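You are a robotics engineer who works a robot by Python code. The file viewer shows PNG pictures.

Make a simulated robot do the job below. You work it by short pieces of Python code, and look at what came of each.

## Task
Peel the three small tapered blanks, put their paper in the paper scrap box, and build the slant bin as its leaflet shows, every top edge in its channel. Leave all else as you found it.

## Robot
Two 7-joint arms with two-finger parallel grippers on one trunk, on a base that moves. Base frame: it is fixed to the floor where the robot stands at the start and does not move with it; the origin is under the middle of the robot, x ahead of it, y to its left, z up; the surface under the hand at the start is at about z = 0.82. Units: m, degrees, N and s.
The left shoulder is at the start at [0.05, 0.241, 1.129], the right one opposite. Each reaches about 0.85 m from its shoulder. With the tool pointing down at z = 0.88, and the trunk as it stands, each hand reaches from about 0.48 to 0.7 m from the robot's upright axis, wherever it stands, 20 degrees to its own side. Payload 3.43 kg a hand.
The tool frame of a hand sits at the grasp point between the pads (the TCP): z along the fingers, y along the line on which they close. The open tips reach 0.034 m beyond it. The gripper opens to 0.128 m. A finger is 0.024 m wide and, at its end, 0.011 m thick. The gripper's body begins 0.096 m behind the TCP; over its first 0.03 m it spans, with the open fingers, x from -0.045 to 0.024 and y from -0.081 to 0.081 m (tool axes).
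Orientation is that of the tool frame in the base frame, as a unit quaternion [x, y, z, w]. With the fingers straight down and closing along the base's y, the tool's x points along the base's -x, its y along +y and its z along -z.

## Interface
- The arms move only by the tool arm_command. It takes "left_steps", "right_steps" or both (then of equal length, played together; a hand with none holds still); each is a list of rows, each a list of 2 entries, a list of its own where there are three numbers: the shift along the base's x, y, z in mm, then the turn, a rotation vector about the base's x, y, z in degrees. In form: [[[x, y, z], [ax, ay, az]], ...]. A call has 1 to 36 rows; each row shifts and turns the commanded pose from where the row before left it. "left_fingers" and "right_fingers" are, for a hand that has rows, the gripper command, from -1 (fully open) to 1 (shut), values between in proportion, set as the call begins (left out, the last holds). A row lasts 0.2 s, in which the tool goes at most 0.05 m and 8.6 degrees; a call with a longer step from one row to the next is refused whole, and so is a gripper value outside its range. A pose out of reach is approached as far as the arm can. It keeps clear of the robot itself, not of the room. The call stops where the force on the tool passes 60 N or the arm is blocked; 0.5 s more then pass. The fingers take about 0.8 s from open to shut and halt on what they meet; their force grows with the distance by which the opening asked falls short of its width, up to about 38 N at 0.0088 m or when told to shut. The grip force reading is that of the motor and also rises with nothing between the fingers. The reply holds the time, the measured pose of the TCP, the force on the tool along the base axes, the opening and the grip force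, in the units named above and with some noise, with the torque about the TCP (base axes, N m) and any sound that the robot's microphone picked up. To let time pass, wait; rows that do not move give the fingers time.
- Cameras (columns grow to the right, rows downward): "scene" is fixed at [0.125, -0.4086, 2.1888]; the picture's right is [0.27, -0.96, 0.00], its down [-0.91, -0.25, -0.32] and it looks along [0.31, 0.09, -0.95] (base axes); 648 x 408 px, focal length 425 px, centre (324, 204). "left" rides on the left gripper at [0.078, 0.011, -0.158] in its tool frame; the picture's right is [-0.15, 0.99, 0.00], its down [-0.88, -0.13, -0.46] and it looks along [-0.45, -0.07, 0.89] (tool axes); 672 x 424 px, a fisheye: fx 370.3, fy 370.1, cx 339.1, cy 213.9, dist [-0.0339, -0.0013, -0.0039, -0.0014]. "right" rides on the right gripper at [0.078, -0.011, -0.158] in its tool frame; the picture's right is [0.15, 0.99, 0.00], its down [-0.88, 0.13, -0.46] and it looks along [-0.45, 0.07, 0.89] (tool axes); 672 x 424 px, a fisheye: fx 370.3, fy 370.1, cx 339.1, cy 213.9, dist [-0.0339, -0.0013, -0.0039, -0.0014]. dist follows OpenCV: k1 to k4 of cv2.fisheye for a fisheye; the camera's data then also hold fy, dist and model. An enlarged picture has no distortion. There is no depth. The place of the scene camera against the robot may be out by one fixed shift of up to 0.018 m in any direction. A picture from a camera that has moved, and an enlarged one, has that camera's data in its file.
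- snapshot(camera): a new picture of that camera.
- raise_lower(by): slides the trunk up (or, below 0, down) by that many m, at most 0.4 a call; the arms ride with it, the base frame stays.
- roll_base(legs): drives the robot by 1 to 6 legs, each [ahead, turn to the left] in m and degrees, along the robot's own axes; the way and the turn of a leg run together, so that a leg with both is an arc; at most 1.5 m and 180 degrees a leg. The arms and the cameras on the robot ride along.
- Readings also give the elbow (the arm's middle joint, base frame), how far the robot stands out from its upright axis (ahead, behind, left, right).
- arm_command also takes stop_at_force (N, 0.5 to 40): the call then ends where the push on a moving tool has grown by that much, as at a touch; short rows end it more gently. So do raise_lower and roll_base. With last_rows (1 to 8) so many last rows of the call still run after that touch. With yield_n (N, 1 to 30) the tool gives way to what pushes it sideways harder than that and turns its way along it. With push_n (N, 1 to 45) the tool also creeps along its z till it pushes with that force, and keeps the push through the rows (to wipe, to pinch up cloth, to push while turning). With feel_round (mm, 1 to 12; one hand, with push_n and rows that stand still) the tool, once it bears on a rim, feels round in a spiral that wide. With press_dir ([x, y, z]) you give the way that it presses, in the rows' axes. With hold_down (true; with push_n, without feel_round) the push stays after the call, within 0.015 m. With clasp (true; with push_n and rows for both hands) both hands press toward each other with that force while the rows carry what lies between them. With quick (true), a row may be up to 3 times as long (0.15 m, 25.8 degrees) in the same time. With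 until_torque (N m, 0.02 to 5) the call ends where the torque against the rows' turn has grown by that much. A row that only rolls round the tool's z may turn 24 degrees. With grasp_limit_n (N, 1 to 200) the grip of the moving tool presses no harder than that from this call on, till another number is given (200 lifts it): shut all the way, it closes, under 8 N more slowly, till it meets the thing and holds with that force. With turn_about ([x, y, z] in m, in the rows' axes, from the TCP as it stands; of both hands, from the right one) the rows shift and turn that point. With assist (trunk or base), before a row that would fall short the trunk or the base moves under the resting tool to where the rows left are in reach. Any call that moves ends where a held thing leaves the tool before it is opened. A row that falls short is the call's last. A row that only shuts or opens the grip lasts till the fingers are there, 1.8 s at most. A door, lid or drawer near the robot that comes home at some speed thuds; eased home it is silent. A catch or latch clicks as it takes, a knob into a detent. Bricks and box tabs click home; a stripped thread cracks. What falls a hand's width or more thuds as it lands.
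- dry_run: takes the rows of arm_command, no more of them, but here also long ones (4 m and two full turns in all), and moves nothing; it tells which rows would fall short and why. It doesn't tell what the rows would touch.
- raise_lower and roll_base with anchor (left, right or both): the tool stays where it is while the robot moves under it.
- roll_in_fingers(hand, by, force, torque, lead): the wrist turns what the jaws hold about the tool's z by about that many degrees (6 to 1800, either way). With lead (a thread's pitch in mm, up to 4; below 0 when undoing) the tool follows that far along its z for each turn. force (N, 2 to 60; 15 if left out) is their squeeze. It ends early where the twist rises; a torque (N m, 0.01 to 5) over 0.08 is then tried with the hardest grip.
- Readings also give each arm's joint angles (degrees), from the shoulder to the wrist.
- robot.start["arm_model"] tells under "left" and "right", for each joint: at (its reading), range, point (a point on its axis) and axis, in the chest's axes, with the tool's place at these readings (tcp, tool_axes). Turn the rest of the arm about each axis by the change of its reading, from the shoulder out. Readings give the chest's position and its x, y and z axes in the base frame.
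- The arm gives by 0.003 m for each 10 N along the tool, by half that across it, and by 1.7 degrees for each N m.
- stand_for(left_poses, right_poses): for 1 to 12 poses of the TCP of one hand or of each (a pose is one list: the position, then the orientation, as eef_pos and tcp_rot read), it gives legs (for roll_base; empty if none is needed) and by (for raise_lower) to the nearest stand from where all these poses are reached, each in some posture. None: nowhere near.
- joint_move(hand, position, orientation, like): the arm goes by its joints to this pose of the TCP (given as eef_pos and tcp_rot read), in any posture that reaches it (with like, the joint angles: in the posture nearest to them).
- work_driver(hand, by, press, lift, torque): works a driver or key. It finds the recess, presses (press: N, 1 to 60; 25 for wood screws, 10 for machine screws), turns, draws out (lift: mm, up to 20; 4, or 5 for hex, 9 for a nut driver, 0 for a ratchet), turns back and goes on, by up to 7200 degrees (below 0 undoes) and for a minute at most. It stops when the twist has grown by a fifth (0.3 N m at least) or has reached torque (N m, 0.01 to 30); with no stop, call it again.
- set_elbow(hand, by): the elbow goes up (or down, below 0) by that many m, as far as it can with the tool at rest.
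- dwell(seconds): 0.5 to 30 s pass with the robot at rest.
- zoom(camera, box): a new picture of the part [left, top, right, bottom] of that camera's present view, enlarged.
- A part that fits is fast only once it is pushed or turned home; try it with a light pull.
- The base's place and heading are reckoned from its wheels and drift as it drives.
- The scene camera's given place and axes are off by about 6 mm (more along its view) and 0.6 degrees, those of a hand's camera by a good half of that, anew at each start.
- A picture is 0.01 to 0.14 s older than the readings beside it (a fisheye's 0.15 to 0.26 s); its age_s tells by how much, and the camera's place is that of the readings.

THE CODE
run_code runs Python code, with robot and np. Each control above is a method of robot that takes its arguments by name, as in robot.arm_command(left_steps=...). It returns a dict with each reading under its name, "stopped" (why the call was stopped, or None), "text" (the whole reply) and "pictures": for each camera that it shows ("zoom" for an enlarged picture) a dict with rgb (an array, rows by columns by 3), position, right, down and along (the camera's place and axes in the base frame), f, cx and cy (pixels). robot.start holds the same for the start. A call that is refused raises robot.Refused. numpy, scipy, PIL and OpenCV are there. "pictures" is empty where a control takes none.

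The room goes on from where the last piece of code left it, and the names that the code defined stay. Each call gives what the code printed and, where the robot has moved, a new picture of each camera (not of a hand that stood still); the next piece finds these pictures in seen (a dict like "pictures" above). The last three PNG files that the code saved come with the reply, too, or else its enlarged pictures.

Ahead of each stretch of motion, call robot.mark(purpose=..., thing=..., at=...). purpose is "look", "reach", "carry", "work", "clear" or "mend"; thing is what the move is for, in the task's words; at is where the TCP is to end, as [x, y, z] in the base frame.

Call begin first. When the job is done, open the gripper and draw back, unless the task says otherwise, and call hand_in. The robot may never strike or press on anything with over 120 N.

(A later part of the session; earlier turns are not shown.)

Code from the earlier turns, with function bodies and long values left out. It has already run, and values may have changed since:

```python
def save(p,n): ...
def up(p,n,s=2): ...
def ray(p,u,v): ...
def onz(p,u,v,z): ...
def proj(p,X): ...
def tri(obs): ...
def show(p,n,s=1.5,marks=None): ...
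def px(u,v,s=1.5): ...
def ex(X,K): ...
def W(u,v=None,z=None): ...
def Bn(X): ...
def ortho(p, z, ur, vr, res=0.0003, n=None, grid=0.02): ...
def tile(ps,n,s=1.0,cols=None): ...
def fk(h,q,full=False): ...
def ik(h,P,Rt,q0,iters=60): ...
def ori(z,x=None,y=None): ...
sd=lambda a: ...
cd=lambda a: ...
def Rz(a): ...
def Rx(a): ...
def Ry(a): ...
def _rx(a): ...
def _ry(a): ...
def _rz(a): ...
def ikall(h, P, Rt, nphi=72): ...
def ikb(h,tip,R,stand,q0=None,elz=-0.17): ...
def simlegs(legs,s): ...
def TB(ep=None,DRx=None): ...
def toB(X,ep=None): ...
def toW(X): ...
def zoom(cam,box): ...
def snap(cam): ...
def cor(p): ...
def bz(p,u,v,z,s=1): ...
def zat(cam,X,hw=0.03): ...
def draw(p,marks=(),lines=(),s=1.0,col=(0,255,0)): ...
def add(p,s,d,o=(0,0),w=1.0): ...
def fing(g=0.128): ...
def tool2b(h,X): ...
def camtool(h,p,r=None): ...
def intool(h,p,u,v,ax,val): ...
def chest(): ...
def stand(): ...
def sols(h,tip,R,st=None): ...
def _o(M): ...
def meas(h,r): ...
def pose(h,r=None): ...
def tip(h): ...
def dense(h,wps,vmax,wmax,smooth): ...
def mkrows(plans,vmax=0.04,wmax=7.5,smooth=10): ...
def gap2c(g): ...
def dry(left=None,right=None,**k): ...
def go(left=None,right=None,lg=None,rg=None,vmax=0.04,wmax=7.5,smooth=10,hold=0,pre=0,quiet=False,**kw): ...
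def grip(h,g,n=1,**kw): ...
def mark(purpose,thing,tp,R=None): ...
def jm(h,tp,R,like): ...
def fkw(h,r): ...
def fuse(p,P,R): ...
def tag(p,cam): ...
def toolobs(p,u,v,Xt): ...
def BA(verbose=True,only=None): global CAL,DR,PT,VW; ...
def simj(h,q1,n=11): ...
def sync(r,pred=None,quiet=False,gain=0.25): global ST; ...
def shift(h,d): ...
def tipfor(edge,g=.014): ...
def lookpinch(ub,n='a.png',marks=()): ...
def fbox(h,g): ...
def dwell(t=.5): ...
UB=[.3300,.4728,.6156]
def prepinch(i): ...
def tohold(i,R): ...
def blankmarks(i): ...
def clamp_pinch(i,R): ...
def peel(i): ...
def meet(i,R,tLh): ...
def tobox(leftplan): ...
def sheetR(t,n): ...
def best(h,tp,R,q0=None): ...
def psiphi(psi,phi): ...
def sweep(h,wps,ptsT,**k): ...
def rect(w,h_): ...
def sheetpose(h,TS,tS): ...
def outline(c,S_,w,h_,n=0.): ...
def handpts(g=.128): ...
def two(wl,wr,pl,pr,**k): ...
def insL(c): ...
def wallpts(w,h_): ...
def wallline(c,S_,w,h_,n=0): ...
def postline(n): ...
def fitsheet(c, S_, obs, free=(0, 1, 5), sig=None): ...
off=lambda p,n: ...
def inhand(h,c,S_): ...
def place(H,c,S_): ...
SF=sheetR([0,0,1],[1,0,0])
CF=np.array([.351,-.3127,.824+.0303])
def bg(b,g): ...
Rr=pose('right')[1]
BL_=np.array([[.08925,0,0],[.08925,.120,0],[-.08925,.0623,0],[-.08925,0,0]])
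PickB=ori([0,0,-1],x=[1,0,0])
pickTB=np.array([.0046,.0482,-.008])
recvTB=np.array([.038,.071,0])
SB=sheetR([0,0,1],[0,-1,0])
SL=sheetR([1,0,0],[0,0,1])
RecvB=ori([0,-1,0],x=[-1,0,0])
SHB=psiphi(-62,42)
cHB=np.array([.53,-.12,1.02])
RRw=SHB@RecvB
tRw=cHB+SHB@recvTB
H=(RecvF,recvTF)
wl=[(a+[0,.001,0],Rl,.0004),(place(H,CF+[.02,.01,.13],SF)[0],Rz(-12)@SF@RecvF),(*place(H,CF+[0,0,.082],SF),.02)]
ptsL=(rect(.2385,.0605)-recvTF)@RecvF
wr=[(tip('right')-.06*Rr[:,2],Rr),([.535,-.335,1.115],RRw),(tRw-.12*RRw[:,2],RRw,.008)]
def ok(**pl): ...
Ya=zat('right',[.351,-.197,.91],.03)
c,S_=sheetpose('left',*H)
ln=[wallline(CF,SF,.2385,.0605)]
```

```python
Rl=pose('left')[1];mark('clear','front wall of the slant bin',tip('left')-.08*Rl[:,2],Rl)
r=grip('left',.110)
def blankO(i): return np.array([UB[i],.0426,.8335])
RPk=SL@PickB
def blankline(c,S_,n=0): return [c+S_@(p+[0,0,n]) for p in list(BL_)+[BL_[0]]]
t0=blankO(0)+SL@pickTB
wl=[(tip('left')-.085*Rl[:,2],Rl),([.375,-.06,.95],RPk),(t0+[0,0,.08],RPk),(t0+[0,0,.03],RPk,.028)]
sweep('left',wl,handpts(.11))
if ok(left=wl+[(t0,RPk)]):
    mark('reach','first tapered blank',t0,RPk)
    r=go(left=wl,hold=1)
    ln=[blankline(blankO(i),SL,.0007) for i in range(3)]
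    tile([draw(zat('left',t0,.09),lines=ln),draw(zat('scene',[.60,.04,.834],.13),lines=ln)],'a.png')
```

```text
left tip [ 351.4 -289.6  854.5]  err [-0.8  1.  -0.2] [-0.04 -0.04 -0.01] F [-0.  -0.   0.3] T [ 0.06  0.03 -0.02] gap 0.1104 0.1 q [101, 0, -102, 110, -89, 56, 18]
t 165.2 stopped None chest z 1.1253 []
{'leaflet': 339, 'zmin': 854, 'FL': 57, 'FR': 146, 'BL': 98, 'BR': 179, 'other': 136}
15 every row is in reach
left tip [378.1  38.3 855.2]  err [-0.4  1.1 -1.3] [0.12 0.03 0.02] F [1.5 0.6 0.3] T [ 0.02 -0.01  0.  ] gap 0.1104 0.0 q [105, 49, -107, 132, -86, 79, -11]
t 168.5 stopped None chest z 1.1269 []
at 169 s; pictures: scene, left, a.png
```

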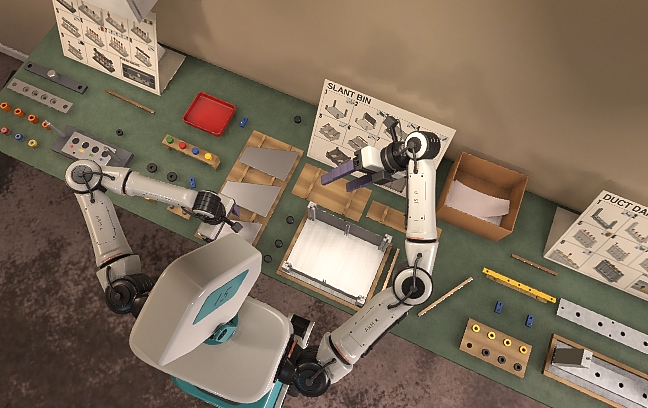

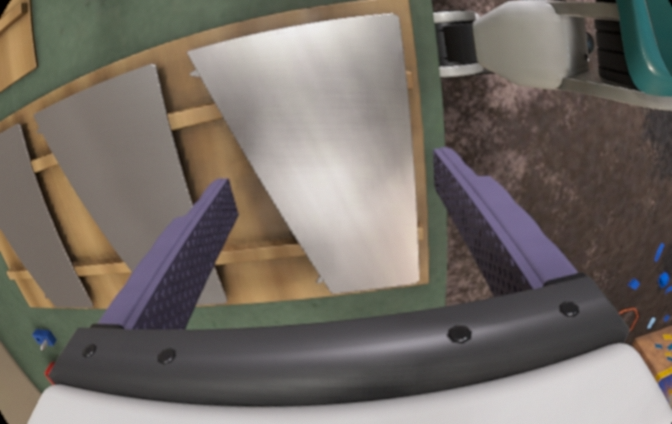

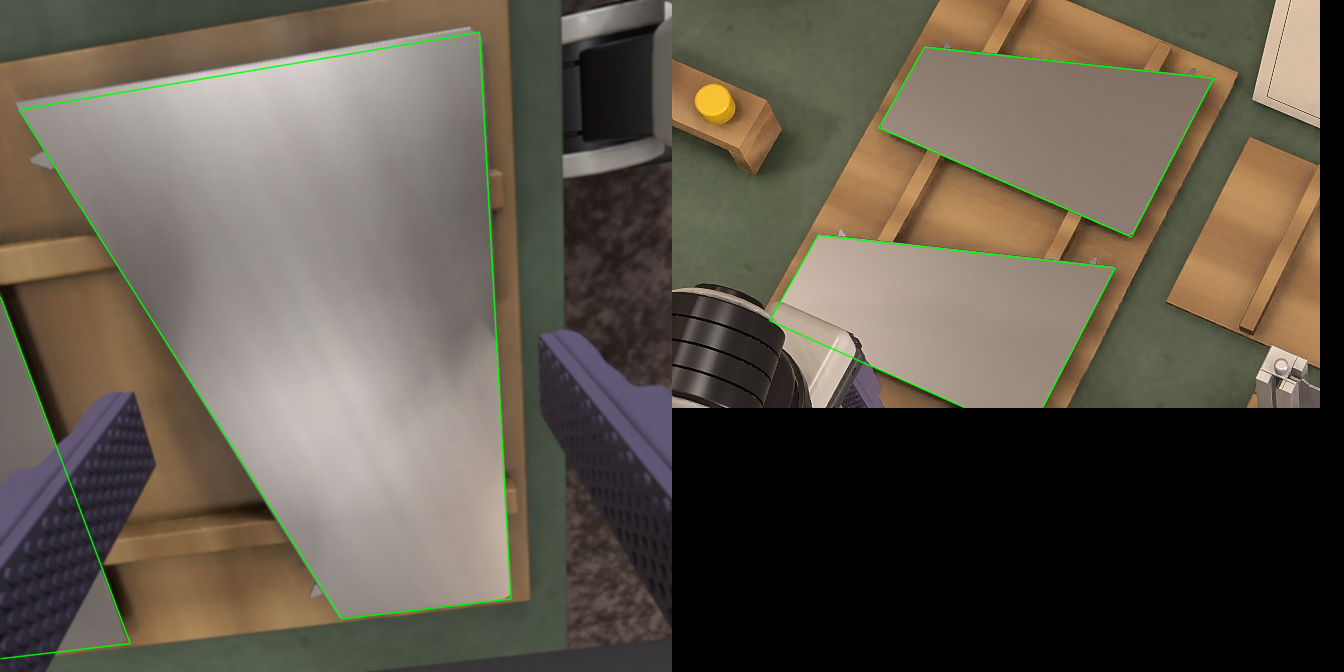

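```python
shift('left',[0,1.1,0])
ptsB=np.array([[a,t*(.0912+a*.3232),0] for a in np.linspace(-.089,.089,7) for t in np.linspace(0,1,4)])
def pickblank(i):
    t0=blankO(i)+SL@pickTB
    r=go(left=[(t0,RPk)],vmax=.018,smooth=6)
    r=grip('left',0)
    wl=[(t0+[0,0,.06],RPk),((t0+cHB)/2+[0,.04,.085],Rz(-15)@RPk),(cHB+SHB@pickTB,SHB@PickB)]
    wr=[(tRw-.118*RRw[:,2],RRw,.0004),(tRw-.062*RRw[:,2],RRw,.015)]
    pl=np.vstack([(ptsB-pickTB)@PickB,handpts(.096)])
    sweep('left',wl,pl);two(wl,wr,pl,handpts(.034))
    return wl,wr
def present(wl,wr):
    mark('carry','small tapered blank',*wl[-1][:2])
    r=go(left=wl,right=wr,rg=.034,hold=2)
    c,S_=sheetpose('left',PickB,pickTB)
    Ya=zat('right',c+S_@[.02,.09,0],.08);Ys=zat('scene',c+S_@[0,.05,0],.10)
    tile([draw(Ya,lines=[blankline(c,S_)]),draw(Ys,lines=[blankline(c,S_)])],'a.png')
    return c,S_,Ya,Ys
wl,wr=pickblank(0)
if ok(left=wl,right=wr): c,S_,Ya,Ys=present(wl,wr)
```

```text
left tip [378.1  37.8 825.6]  err [-0.3 -0.9  0.4] [0.12 0.04 0.04] F [-0.6 -0.5  0.9] T [-0.03  0.01  0.  ] gap 0.1104 0.1 q [101, 48, -110, 132, -92, 77, -10]
t 169.5 stopped None chest z 1.1269 []
left tip [378.1  37.8 825.6]  err [-0.2 -0.7  0.2] [0.05 0.02 0.01] F [-0.1 -0.1  0.1] T [0.03 0.12 0.05] gap 0.0964 37.7 q [101, 48, -110, 132, -92, 77, -10]
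t 170.6 stopped None chest z 1.1269 []
{'leaflet': 230, 'zmin': 826, 'FL': 125, 'FR': 301, 'BL': 71, 'BR': 247, 'other': 84}
hand to hand [289, 283, 260, 231, 204, 189, 174, 158, 132, 103, 78, 58, 42, 40]
16 every row is in reach
left tip [ 544.  -155.6 1050.2]  err [ 0.5  1.2 -0.8] [ 0.11  0.06 -0.07] F [ 0.3  0.2 -2.1] T [ 0.02 -0.04  0.04] gap 0.0964 38.3 q [100, 41, -82, 112, -85, 53, -80]
right tip [ 538.3 -216.4 1119. ]  err [0.6 0.  0.4] [0.1  0.27 0.32] F [-0.1 -0.2  0. ] T [-0.01 -0.   -0.03] gap 0.0338 0.1 q [111, 33, -90, 64, -36, 98, 18]
t 174.8 stopped None chest z 1.125 []
at 175 s; pictures: scene, right, left, a.png
```

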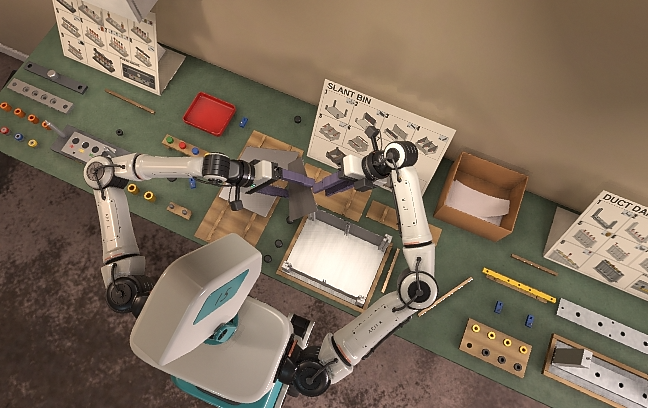

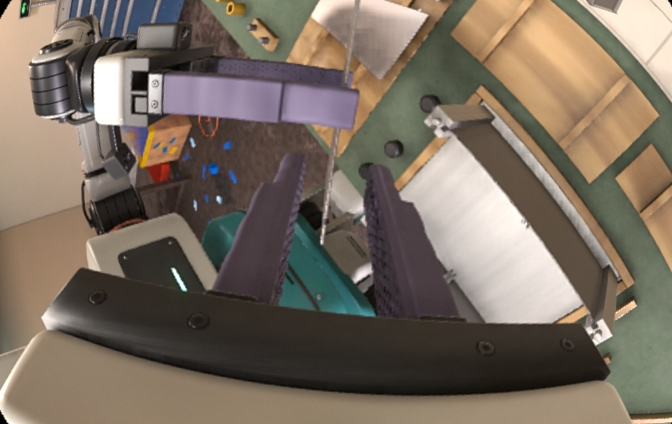

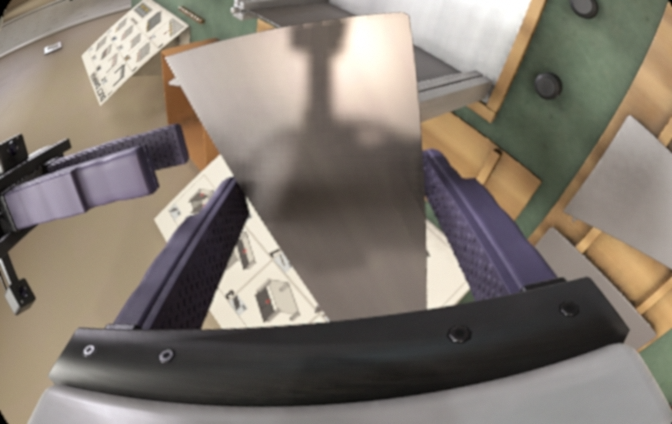

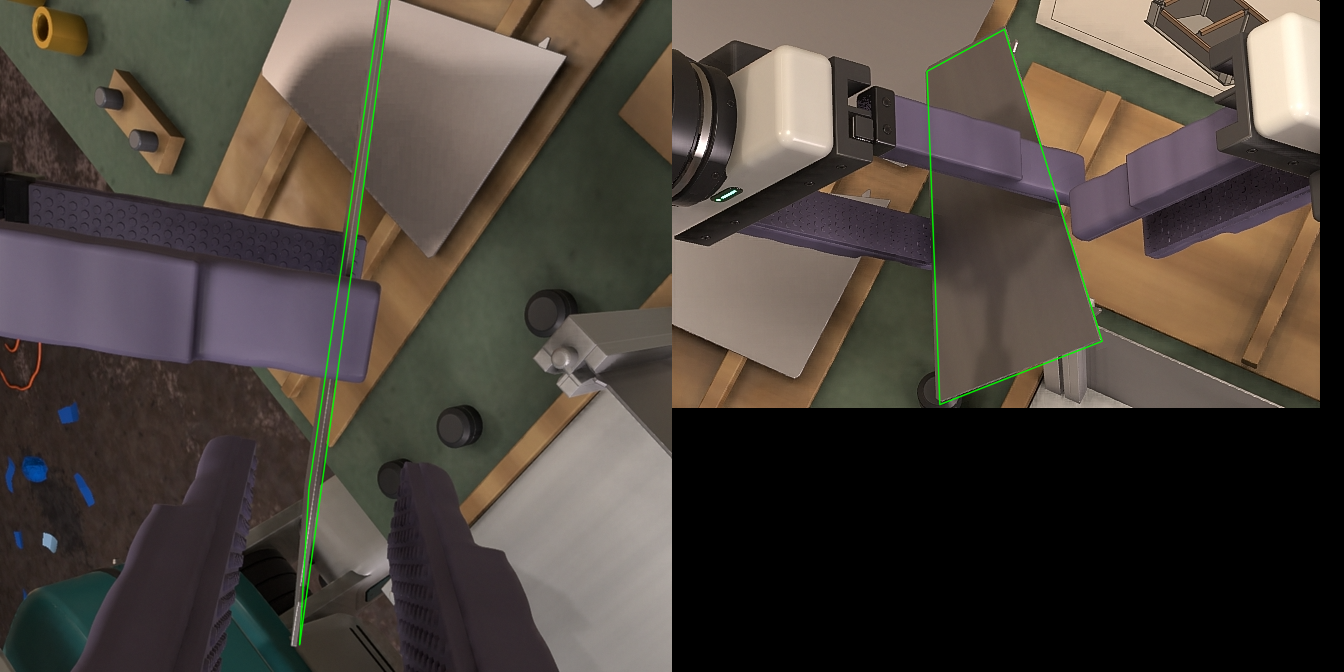

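```python
VS=[-.4376,-.3126,-.1876];HB=(RecvB,recvTB);ptsR=np.vstack([(ptsB-recvTB)@RecvB,handpts(0)])
def takeblank(c,S_):
    tR=c+S_@recvTB;RR_=S_@RecvB
    mark('reach','small tapered blank',tR,RR_)
    go(right=[(tR,RR_)],vmax=.025,smooth=6)
    grip('right',0)
    Rl=pose('left')[1];mark('clear','small tapered blank',tip('left')-.06*Rl[:,2],Rl)
    grip('left',.110)
def planslot(k,leftrest):
    Rl=pose('left')[1];a=tip('right');Rr=pose('right')[1];O=np.array([.446,VS[k],.824])
    wl=[(tip('left')-.07*Rl[:,2],Rl)]+leftrest
    mid=np.array([.485,(-.15+VS[k])/2-.03,1.01])
    wr=[(a+[0,-.0005,0],Rr,.00025),place(HB,mid,psiphi(10,14)),place(HB,O+[0,0,.165],psiphi(80,0)),(*place(HB,O+[0,0,.1385],SB),.015)]
    sweep('right',wr,ptsR);sweep('left',wl,handpts(.11));two(wl,wr,handpts(.11),ptsR)
    return wl,wr
def blankline2(c,S_,n=0): return [c+S_@np.array(p+[n]) for p in ([.08925,.120],[.08925,.004],[.0868,0],[-.0868,0],[-.08925,.004],[-.08925,.0623],[.08925,.120])]
takeblank(c,S_)
t1=blankO(1)+SL@pickTB
wl,wr=planslot(0,[(t1+[0,0,.10],RPk),(t1+[0,0,.035],RPk,.012)])
good=ok(left=wl,right=wr)
```

```text
right tip [ 519.  -179.4 1072.3]  err [ 0.8  0.4 -0.8] [-0.05  0.18 -0.06] F [-0.7  0.4  1.1] T [-0.01 -0.    0.02] gap 0.0338 0.0 q [107, 34, -91, 76, -38, 88, 22]
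t 175.9 stopped None chest z 1.125 []
right tip [ 519.  -179.4 1072.3]  err [ 0.7 -0.  -0.6] [ 0.17 -0.22 -0.12] F [-0.  -0.   0.1] T [-0.    0.03 -0.04] gap 0.0009 38.1 q [107, 35, -91, 76, -38, 87, 21]
t 176.6 stopped None chest z 1.125 []
left tip [ 544.  -155.6 1050.2]  err [-0.4 -0.1  0.7] [ 0.11  0.05 -0.  ] F [ 0.  -0.1 -0.6] T [ 0.01 -0.01  0.  ] gap 0.1104 0.0 q [100, 41, -82, 112, -85, 53, -79]
t 177.5 stopped None chest z 1.125 []
{'leaflet': 230, 'zmin': 963, 'FL': 145, 'FR': 61, 'BL': 58, 'BR': 1, 'other': 9}
{'leaflet': 275, 'zmin': 861, 'FL': 200, 'FR': 363, 'BL': 72, 'BR': 270, 'other': 33}
hand to hand [17, 19, 62, 55, 50, 106, 180, 204, 228, 272, 286, 310, 326, 317]
26 every row is in reach
at 178 s; pictures: scene, right, left
```

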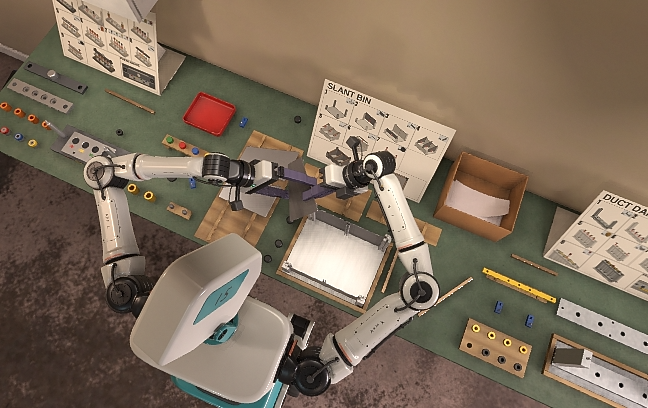

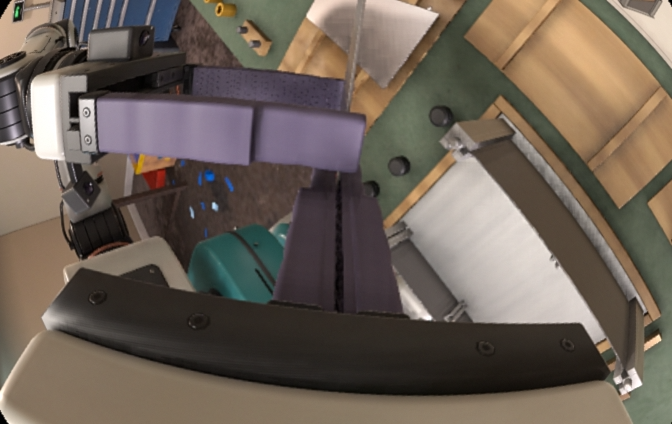

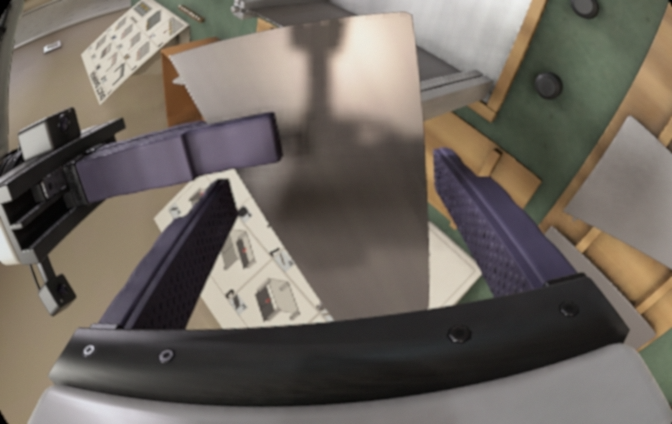

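```python
def hover(k,wl,wr,**kw):
    O=np.array([.446,VS[k],.824]);wr[-1]=(*place(HB,O+[0,0,.143],SB),.015)
    mark('carry','small tapered blank',*place(HB,O,SB))
    r=go(left=wl,right=wr,hold=2,**kw)
    c,S_=sheetpose('right',*HB);ln=[blankline2(c,S_)]+[postline(n) for n in ('FL','FR','BL','BR')]
    Ys=zat('scene',[.535,VS[k],.99],.035);Yt=zat('scene',[.357,VS[k],.97],.035);Yr=zat('right',[.43,VS[k],.93],.07)
    tile([draw(Ys,lines=ln),draw(Yt,lines=ln)],'a.png');tile([draw(Yr,lines=ln)],'b.png');return c,S_,Ys,Yt,Yr,ln
c,S_,Ys,Yt,Yr,ln=hover(0,wl,wr)
```

```text
left tip [521.   37.7 860.6]  err [ 0.1 -1.   0.2] [-0.02  0.07 -0.17] F [-0.5 -0.  -0.2] T [ 0.01 -0.01 -0.01] gap 0.1104 0.4 q [100, 38, -102, 100, -83, 83, -32]
right tip [ 483.9 -437.6 1038.2]  err [-0.4 -0.3  0.6] [0.21 0.02 0.38] F [ 0.2 -0.1 -1.8] T [ 0.01 -0.07 -0.03] gap 0.0009 37.8 q [127, 60, -102, 104, -67, 104, -132]
t 183.2 stopped None chest z 1.1269 []
at 183 s; pictures: scene, right, left, a.png, b.png
```

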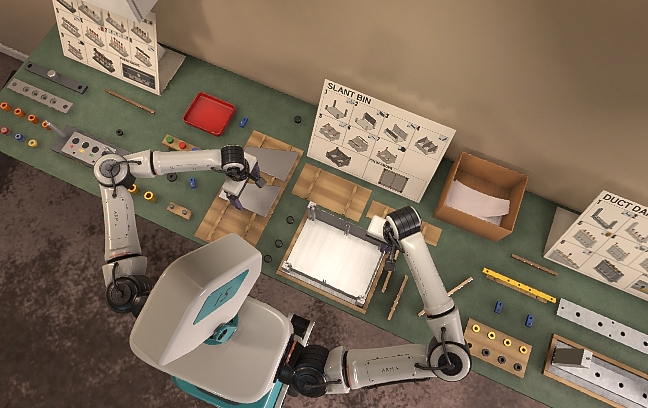

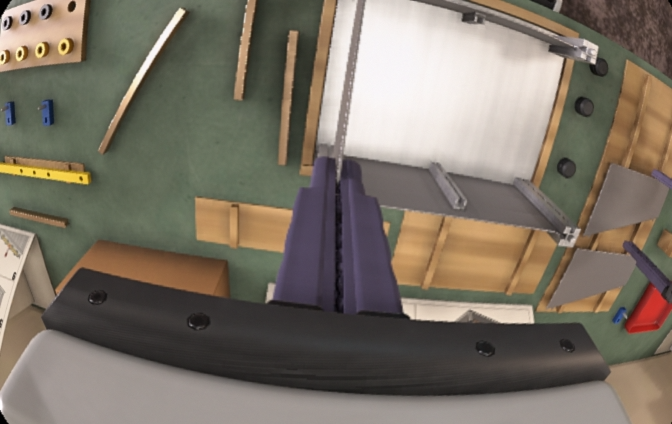

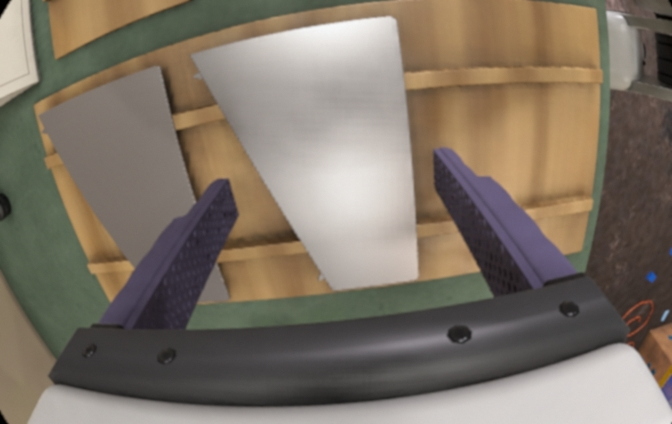

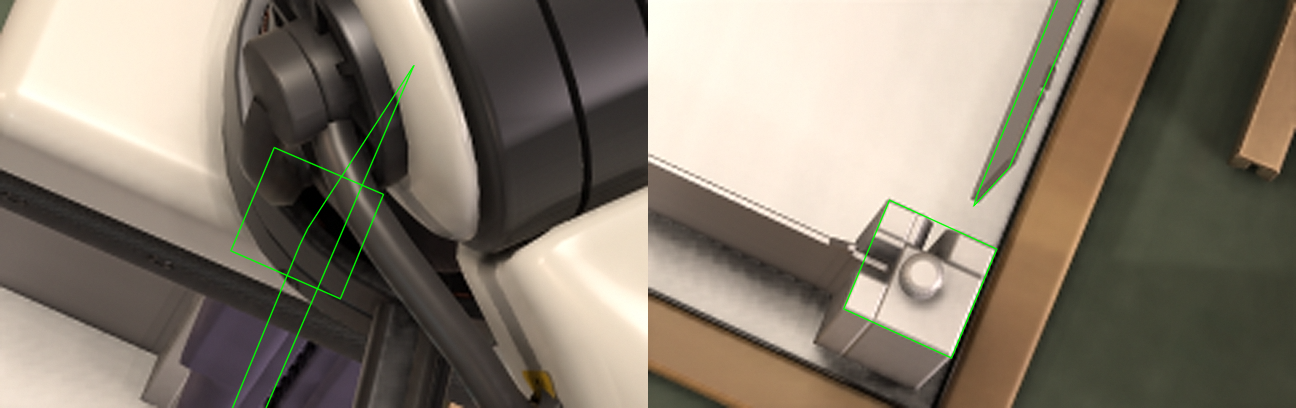

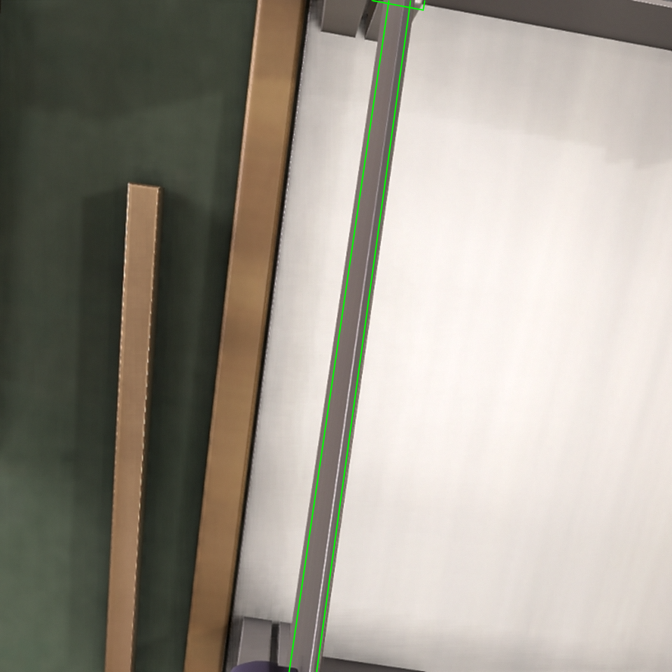

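```python
def insert(k,du=0,dv=0):
    O=np.array([.446+du,VS[k]+dv,.824])
    r=go(right=[place(HB,O+[0,0,-.006],SB)],vmax=.012,smooth=3,stop_at_force=8)
    c,S_=sheetpose('right',*HB);print('bottom z',c[2])
    return r
r=insert(0,du=-.0005)
O=np.array([.446,VS[0],.824]);ln=[blankline2(O,SB)]
tile([draw(zat('scene',[.357,VS[0],.88],.03),lines=ln)],'a.png')
```

```text
right tip [ 482.8 -438.1  894.2]  err [-0.7 -0.5  5.2] [0.14 0.01 0.17] F [-1.1 -0.7  0.6] T [-0.  -0.1  0. ] gap 0.0009 38.2 q [114, 65, -111, 114, -80, 87, -130]
t 190.0 stopped stopped in row 14 (right hand): the force on the tool changed by as much as was asked; the commanded pose now lies on the row's line, as far along as the tool got chest z 1.1225 ["stopped in row 14 (right hand): the force on the tool changed by as much as was asked; the commanded pose now lies on the row's line, as far along as the tool got"]
bottom z 0.8232145628827946
at 190 s; pictures: scene, right, a.png
```

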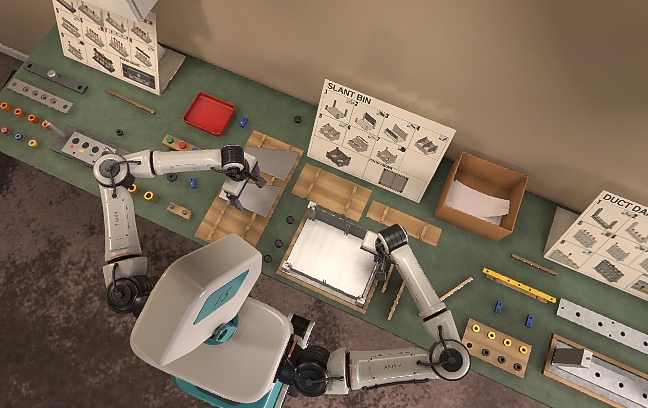

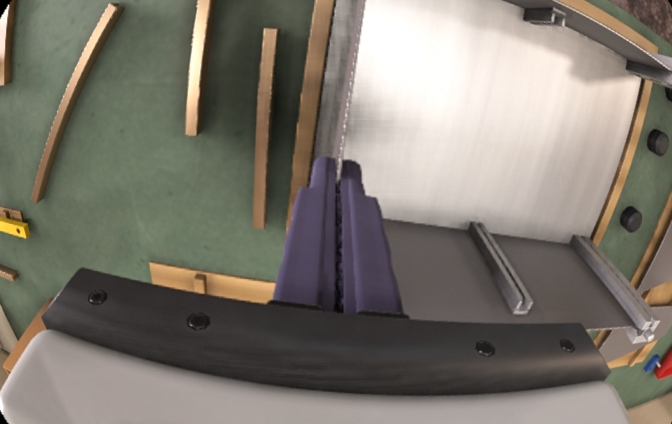

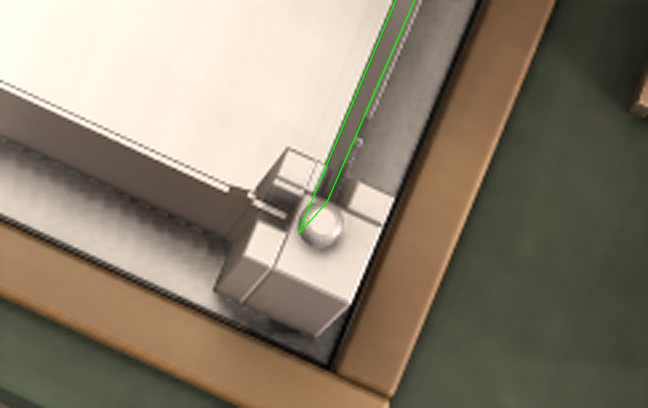

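```python
def nextblank(i):
    t0=blankO(i)+SL@pickTB
    mark('reach','small tapered blank',t0,RPk)
    go(left=[(t0,RPk)],rg=.034,vmax=.016,smooth=6)
    grip('left',0)
    a=tip('right');Rr=pose('right')[1]
    wl=[(t0+[0,0,.06],RPk,.02),((t0+cHB)/2+[0,.04,.085],Rz(-15)@RPk,.025),(cHB+SHB@pickTB,SHB@PickB)]
    wr=[(a+[0,0,.09],Rr),([.50,(a[1]-.25)/2,1.09],psiphi(10,14)@RecvB),(tRw-.10*RRw[:,2],RRw),(tRw-.062*RRw[:,2],RRw,.012)]
    pl=np.vstack([(ptsB-pickTB)@PickB,handpts(.096)])
    sweep('left',wl,pl);sweep('right',wr,handpts(.034));two(wl,wr,pl,handpts(.034))
    return wl,wr
wl,wr=nextblank(1)
if ok(left=wl,right=wr): c,S_,Ya,Ys=present(wl,wr)
```

```text
left tip [521.   37.8 825.7]  err [ 0.2 -0.8  1. ] [ 0.09  0.06 -0.16] F [-0.5 -0.5 -0.5] T [-0.02 -0.01  0.01] gap 0.1104 0.0 q [98, 37, -105, 99, -85, 79, -32]
right tip [ 482.8 -438.1  894.2]  err [-0.  0. -0.] [0. 0. 0.] F [0.3 0.  0. ] T [-0.02 -0.    0.  ] gap 0.034 0.0 q [114, 65, -111, 114, -80, 87, -130]
t 191.1 stopped None chest z 1.1226 []
left tip [521.   37.8 825.7]  err [ 0.  -0.6  0.4] [ 0.02 -0.04 -0.1 ] F [-0.2 -0.2  0. ] T [-0.08 -0.12 -0.03] gap 0.0968 37.9 q [98, 37, -105, 99, -86, 79, -32]
t 192.4 stopped None chest z 1.1226 []
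{'leaflet': 201, 'zmin': 826, 'FL': 149, 'FR': 301, 'BL': 71, 'BR': 247, 'other': 206}
{'leaflet': 291, 'zmin': 894, 'FL': 223, 'FR': 121, 'BL': 144, 'BR': 49, 'other': 250}
hand to hand [300, 302, 295, 263, 237, 221, 179, 185, 171, 124, 84, 73, 51, 40]
29 every row is in reach
left tip [ 543.7 -155.9 1050.6]  err [-0.4 -0.3  0.6] [0.07 0.36 0.04] F [-0.3  0.2 -2. ] T [ 0.03  0.02 -0.01] gap 0.0968 38.0 q [99, 40, -80, 112, -85, 55, -79]
right tip [ 538.4 -216.5 1119.1]  err [ 1.  -0.3  1. ] [0.01 0.27 0.13] F [-0.4 -0.2 -0.1] T [-0.    0.01  0.  ] gap 0.034 0.0 q [125, 30, -117, 64, -18, 93, 7]
t 198.7 stopped None chest z 1.124 []
at 199 s; pictures: scene, right, left, a.png
```

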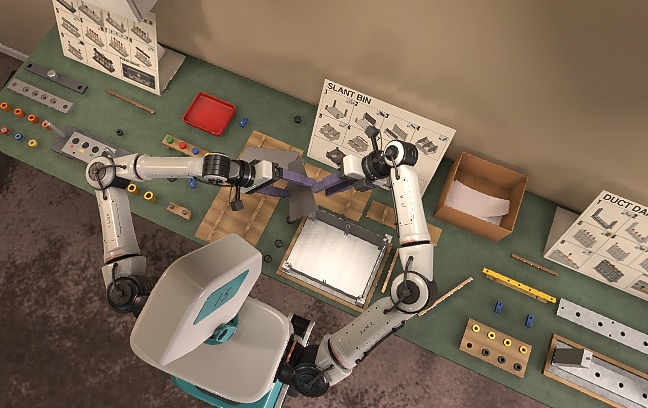

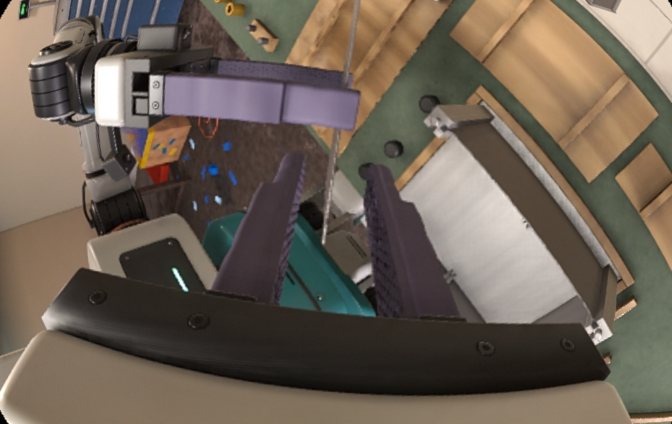

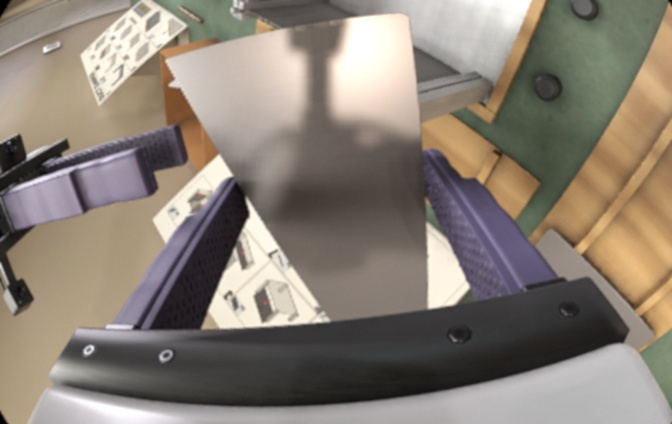

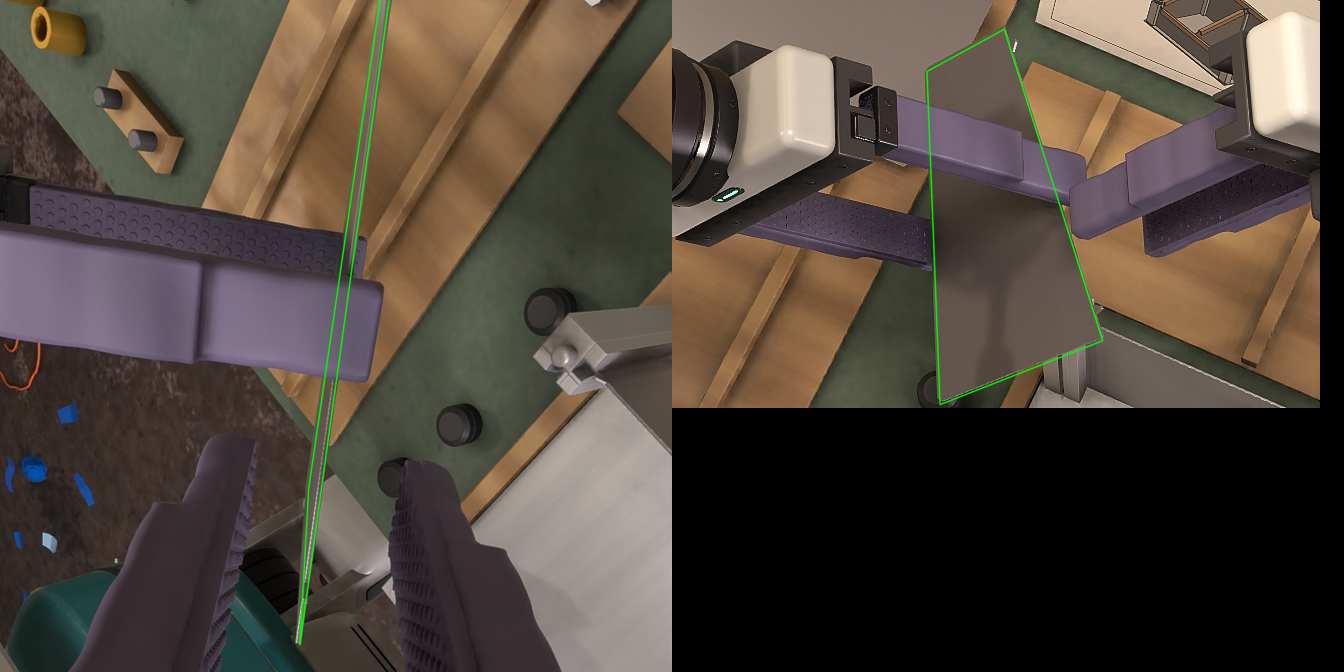

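```python
rb=[[.533,-.3126,.929],[.533,-.3126,.824],[.359,-.3126,.867],[.359,-.3126,.824]]
Ys=zat('scene',[.535,-.3126,.90],.028);Yt=zat('scene',[.357,-.3126,.86],.028)
tile([draw(Yt,marks=rb),draw(Ys,marks=rb)],'a.png')
```

```text
at 199 s; pictures: a.png
```

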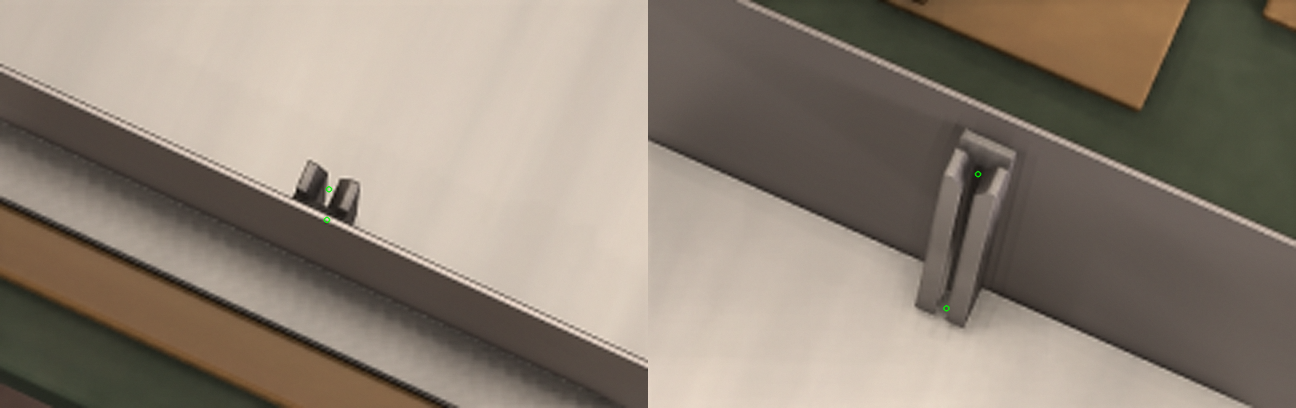

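```python
takeblank(c,S_)
t1=blankO(2)+SL@pickTB
wl,wr=planslot(1,[(t1+[-.02,0,.11],RPk),(t1+[0,0,.035],RPk,.012)])
if ok(left=wl,right=wr):
    O=np.array([.446,VS[1],.824]);wr[-1]=(*place(HB,O+[0,0,.13],SB),.018)
    mark('carry','second tapered blank',*place(HB,O,SB))
    r=go(left=wl,right=wr,hold=2)
    c,S_=sheetpose('right',*HB);ln=[blankline2(c,S_)]
    Yt=zat('scene',[.357,VS[1],.95],.035);Yr=zat('right',[.43,VS[1],.90],.07)
    tile([draw(Yt,lines=ln,marks=rb),draw(Yr,lines=ln,marks=rb)],'a.png')
```

```text
left tip [ 543.7 -155.9 1050.6]  err [-0.4 -0.4  0.5] [ 0.05  0.17 -0.03] F [ 1.5  0.  -2.8] T [ 0.03  0.01 -0.01] gap 0.0968 38.1 q [99, 40, -80, 112, -85, 54, -79]
right tip [ 518.9 -179.7 1072.8]  err [ 1.1  0.7 -0.6] [-0.09  0.11  0.15] F [ 0.4  0.1 -0.6] T [-0.   -0.03  0.02] gap 0.034 0.0 q [124, 30, -118, 75, -18, 81, 8]
t 199.9 stopped None chest z 1.1245 []
right tip [ 518.9 -179.7 1072.8]  err [1.2 0.7 0.1] [-0.04 -0.06 -0.44] F [-0.3 -0.   0.2] T [ 0.03 -0.01  0.02] gap 0.0012 37.7 q [124, 31, -118, 76, -18, 81, 9]
t 200.6 stopped None chest z 1.1244 []
left tip [ 543.7 -155.9 1050.6]  err [-0.1 -0.3  0.6] [-0.08  0.2  -0.07] F [-0.1 -0.1 -1.1] T [-0.05  0.    0.01] gap 0.1097 0.2 q [99, 40, -80, 112, -85, 54, -79]
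t 201.4 stopped None chest z 1.1244 []
{'leaflet': 230, 'zmin': 963, 'FL': 109, 'FR': 129, 'BL': 60, 'BR': 86, 'other': 9}
{'leaflet': 219, 'zmin': 861, 'FL': 200, 'FR': 362, 'BL': 72, 'BR': 270, 'other': 33}
hand to hand [17, 22, 59, 34, 46, 116, 149, 173, 186, 204, 228, 241, 248, 243]
26 every row is in reach
left tip [663.9  37.8 860.6]  err [ 0.3 -0.5  0.3] [-0.15 -0.04 -0.2 ] F [-0.3 -0.1 -0.3] T [ 0.05 -0.    0.03] gap 0.1097 0.0 q [94, 17, -99, 52, -82, 87, -59]
right tip [ 484.2 -312.7 1025. ]  err [ 1.2 -0.1  0.1] [-0.12  0.24 -0.36] F [ 0.   0.1 -1.9] T [ 0.01 -0.07 -0.01] gap 0.0012 38.2 q [124, 42, -101, 104, -63, 96, -116]
t 207.1 stopped None chest z 1.1243 []
at 207 s; pictures: scene, right, left, a.png
```

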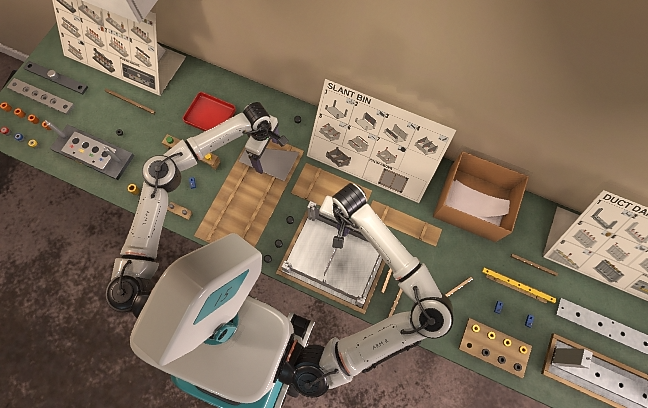

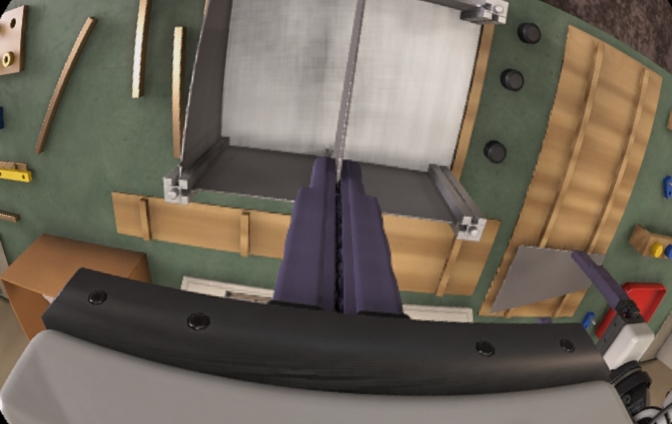

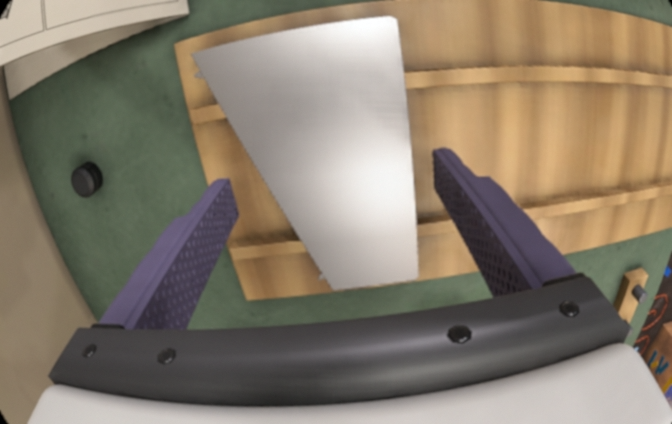

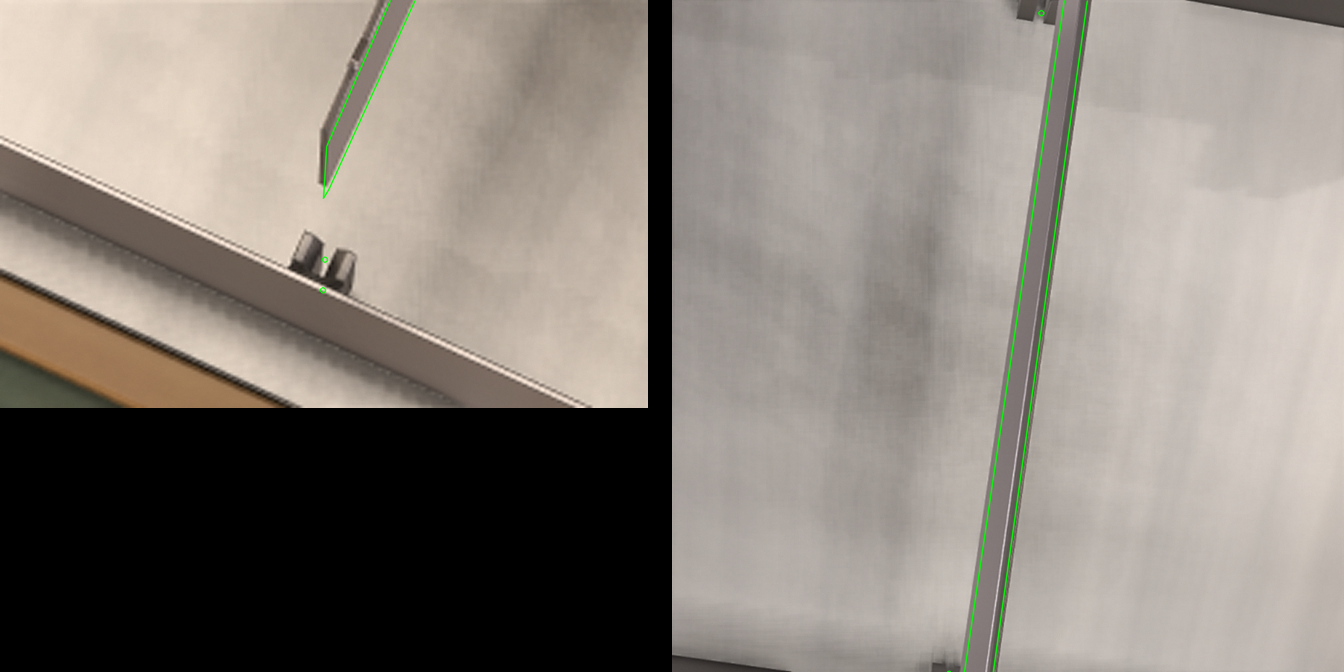

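```python
ln2=ln+[postline(n) for n in ('FL','FR','BL','BR')]
Ys=zat('scene',[.50,VS[1],1.0],.07);Yr=zat('right',[.541,-.4376,.954],.025);Yq=zat('right',[.541,-.1876,.954],.025);Yp=zat('right',[.351,-.1876,.894],.03)
tile([draw(Ys,lines=ln2)],'a.png');tile([draw(y,lines=ln2,s=.66) for y in (Yr,Yq,Yp)],'b.png')
```

```text
at 207 s; pictures: a.png, b.png
```

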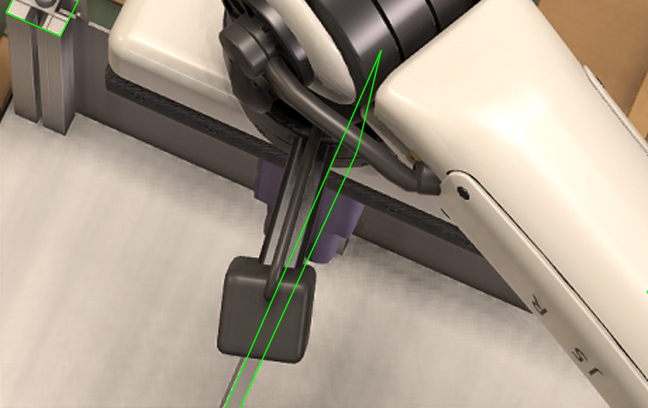

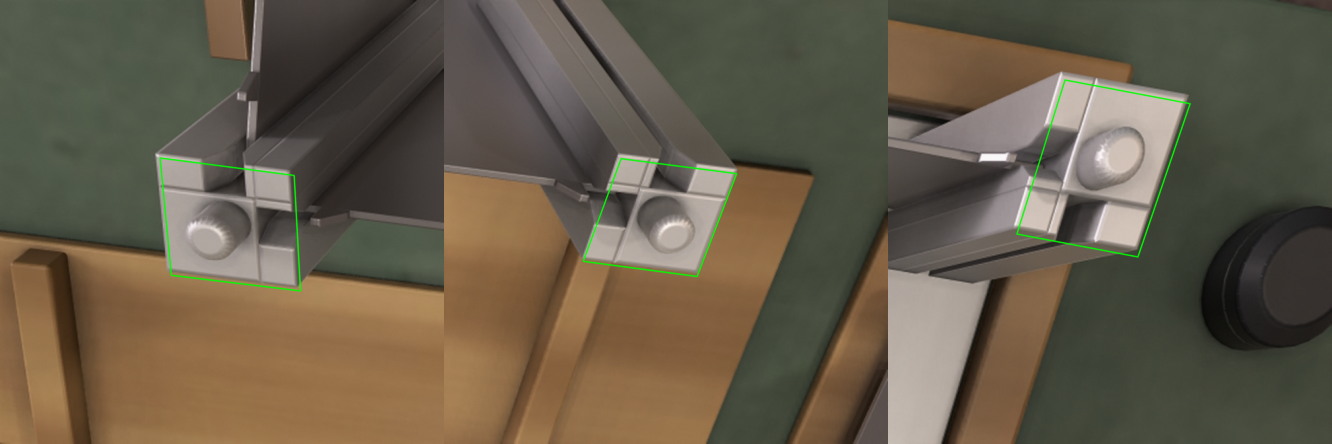

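```python
shift('right',[.9,.3,0])
HB=(RecvB,recvTB-[.0017,0,0])
O=np.array([.446,VS[1],.824])
r=go(right=[place(HB,O+[0,0,.118],SB),place(HB,O+[0,0,-.006],SB)],vmax=.012,smooth=3,stop_at_force=8)
c,S_=sheetpose('right',*HB);print('bottom z',c[2])
tile([draw(zat('scene',[.357,VS[1],.87],.03),lines=[blankline2(O,SB)])],'a.png')
```

```text
right tip [ 482.2 -312.4  894.9]  err [0.1 0.3 5.9] [-0.13  0.24  0.13] F [ 0.6 -0.3 -1.3] T [-0.01 -0.02  0.01] gap 0.0012 37.9 q [111, 45, -107, 113, -77, 82, -112]
t 213.4 stopped stopped in row 12 (right hand): the force on the tool changed by as much as was asked; the commanded pose now lies on the row's line, as far along as the tool got chest z 1.1238 ["stopped in row 12 (right hand): the force on the tool changed by as much as was asked; the commanded pose now lies on the row's line, as far along as the tool got"]
bottom z 0.8240283952006219
at 213 s; pictures: scene, right, a.png
```

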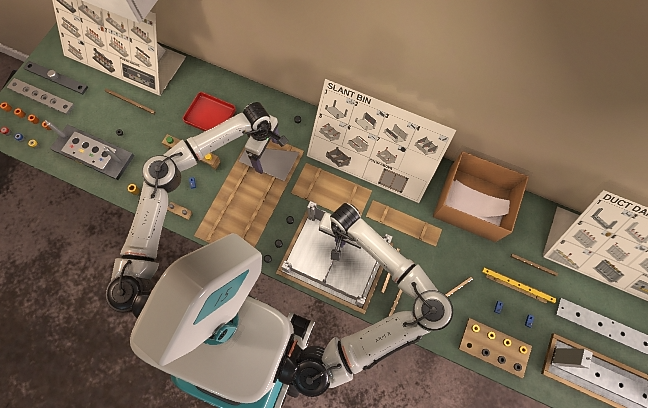

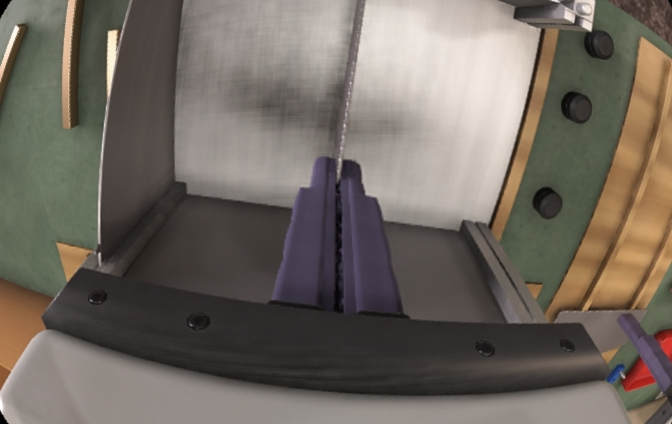

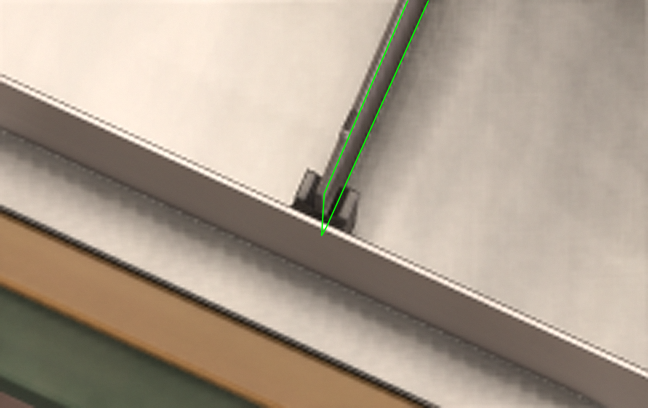

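```python
HB=(RecvB,recvTB)
wl,wr=nextblank(2)
if ok(left=wl,right=wr): c,S_,Ya,Ys=present(wl,wr)
```

```text
left tip [664.   38.4 825.7]  err [1.1 1.7 0.9] [-0.09  0.07 -0.25] F [-0.3 -0.1  0.9] T [-0.    0.03  0.  ] gap 0.1097 0.0 q [91, 16, -100, 51, -83, 84, -59]
right tip [ 482.2 -312.4  894.9]  err [ 0.1  0.  -0. ] [ 0. -0.  0.] F [-0.6 -0.6  0.3] T [-0.    0.02 -0.02] gap 0.0339 0.1 q [111, 45, -107, 113, -77, 82, -112]
t 214.4 stopped None chest z 1.1239 []
left tip [664.   38.4 825.7]  err [0.6 1.2 0.8] [-0.04  0.05 -0.13] F [ 0.  -0.1  0.2] T [-0.03  0.1   0.03] gap 0.0962 37.6 q [91, 16, -99, 51, -83, 84, -59]
t 215.7 stopped None chest z 1.1239 []
{'leaflet': 79, 'zmin': 826, 'FL': 149, 'FR': 301, 'BL': 71, 'BR': 247, 'other': 79}
{'leaflet': 292, 'zmin': 895, 'FL': 149, 'FR': 150, 'BL': 70, 'BR': 71, 'other': 284}
hand to hand [221, 224, 220, 203, 170, 143, 143, 121, 152, 111, 79, 64, 49, 40]
29 every row is in reach
left tip [ 543.8 -155.8 1050.7]  err [-0.1  0.3  0.8] [-0.19  0.17 -0.04] F [ 0.1 -0.1 -2.1] T [ 0.03 -0.02  0.01] gap 0.0962 37.8 q [96, 40, -77, 112, -87, 56, -79]
right tip [ 537.6 -216.1 1118.6]  err [-2.2  1.3 -1. ] [-0.02  0.32 -0.06] F [-0.   0.2  0.1] T [ 0.   -0.01  0.01] gap 0.0339 0.0 q [125, 31, -117, 65, -18, 92, 8]
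t 222.0 stopped None chest z 1.1226 []
at 222 s; pictures: scene, right, left, a.png
```

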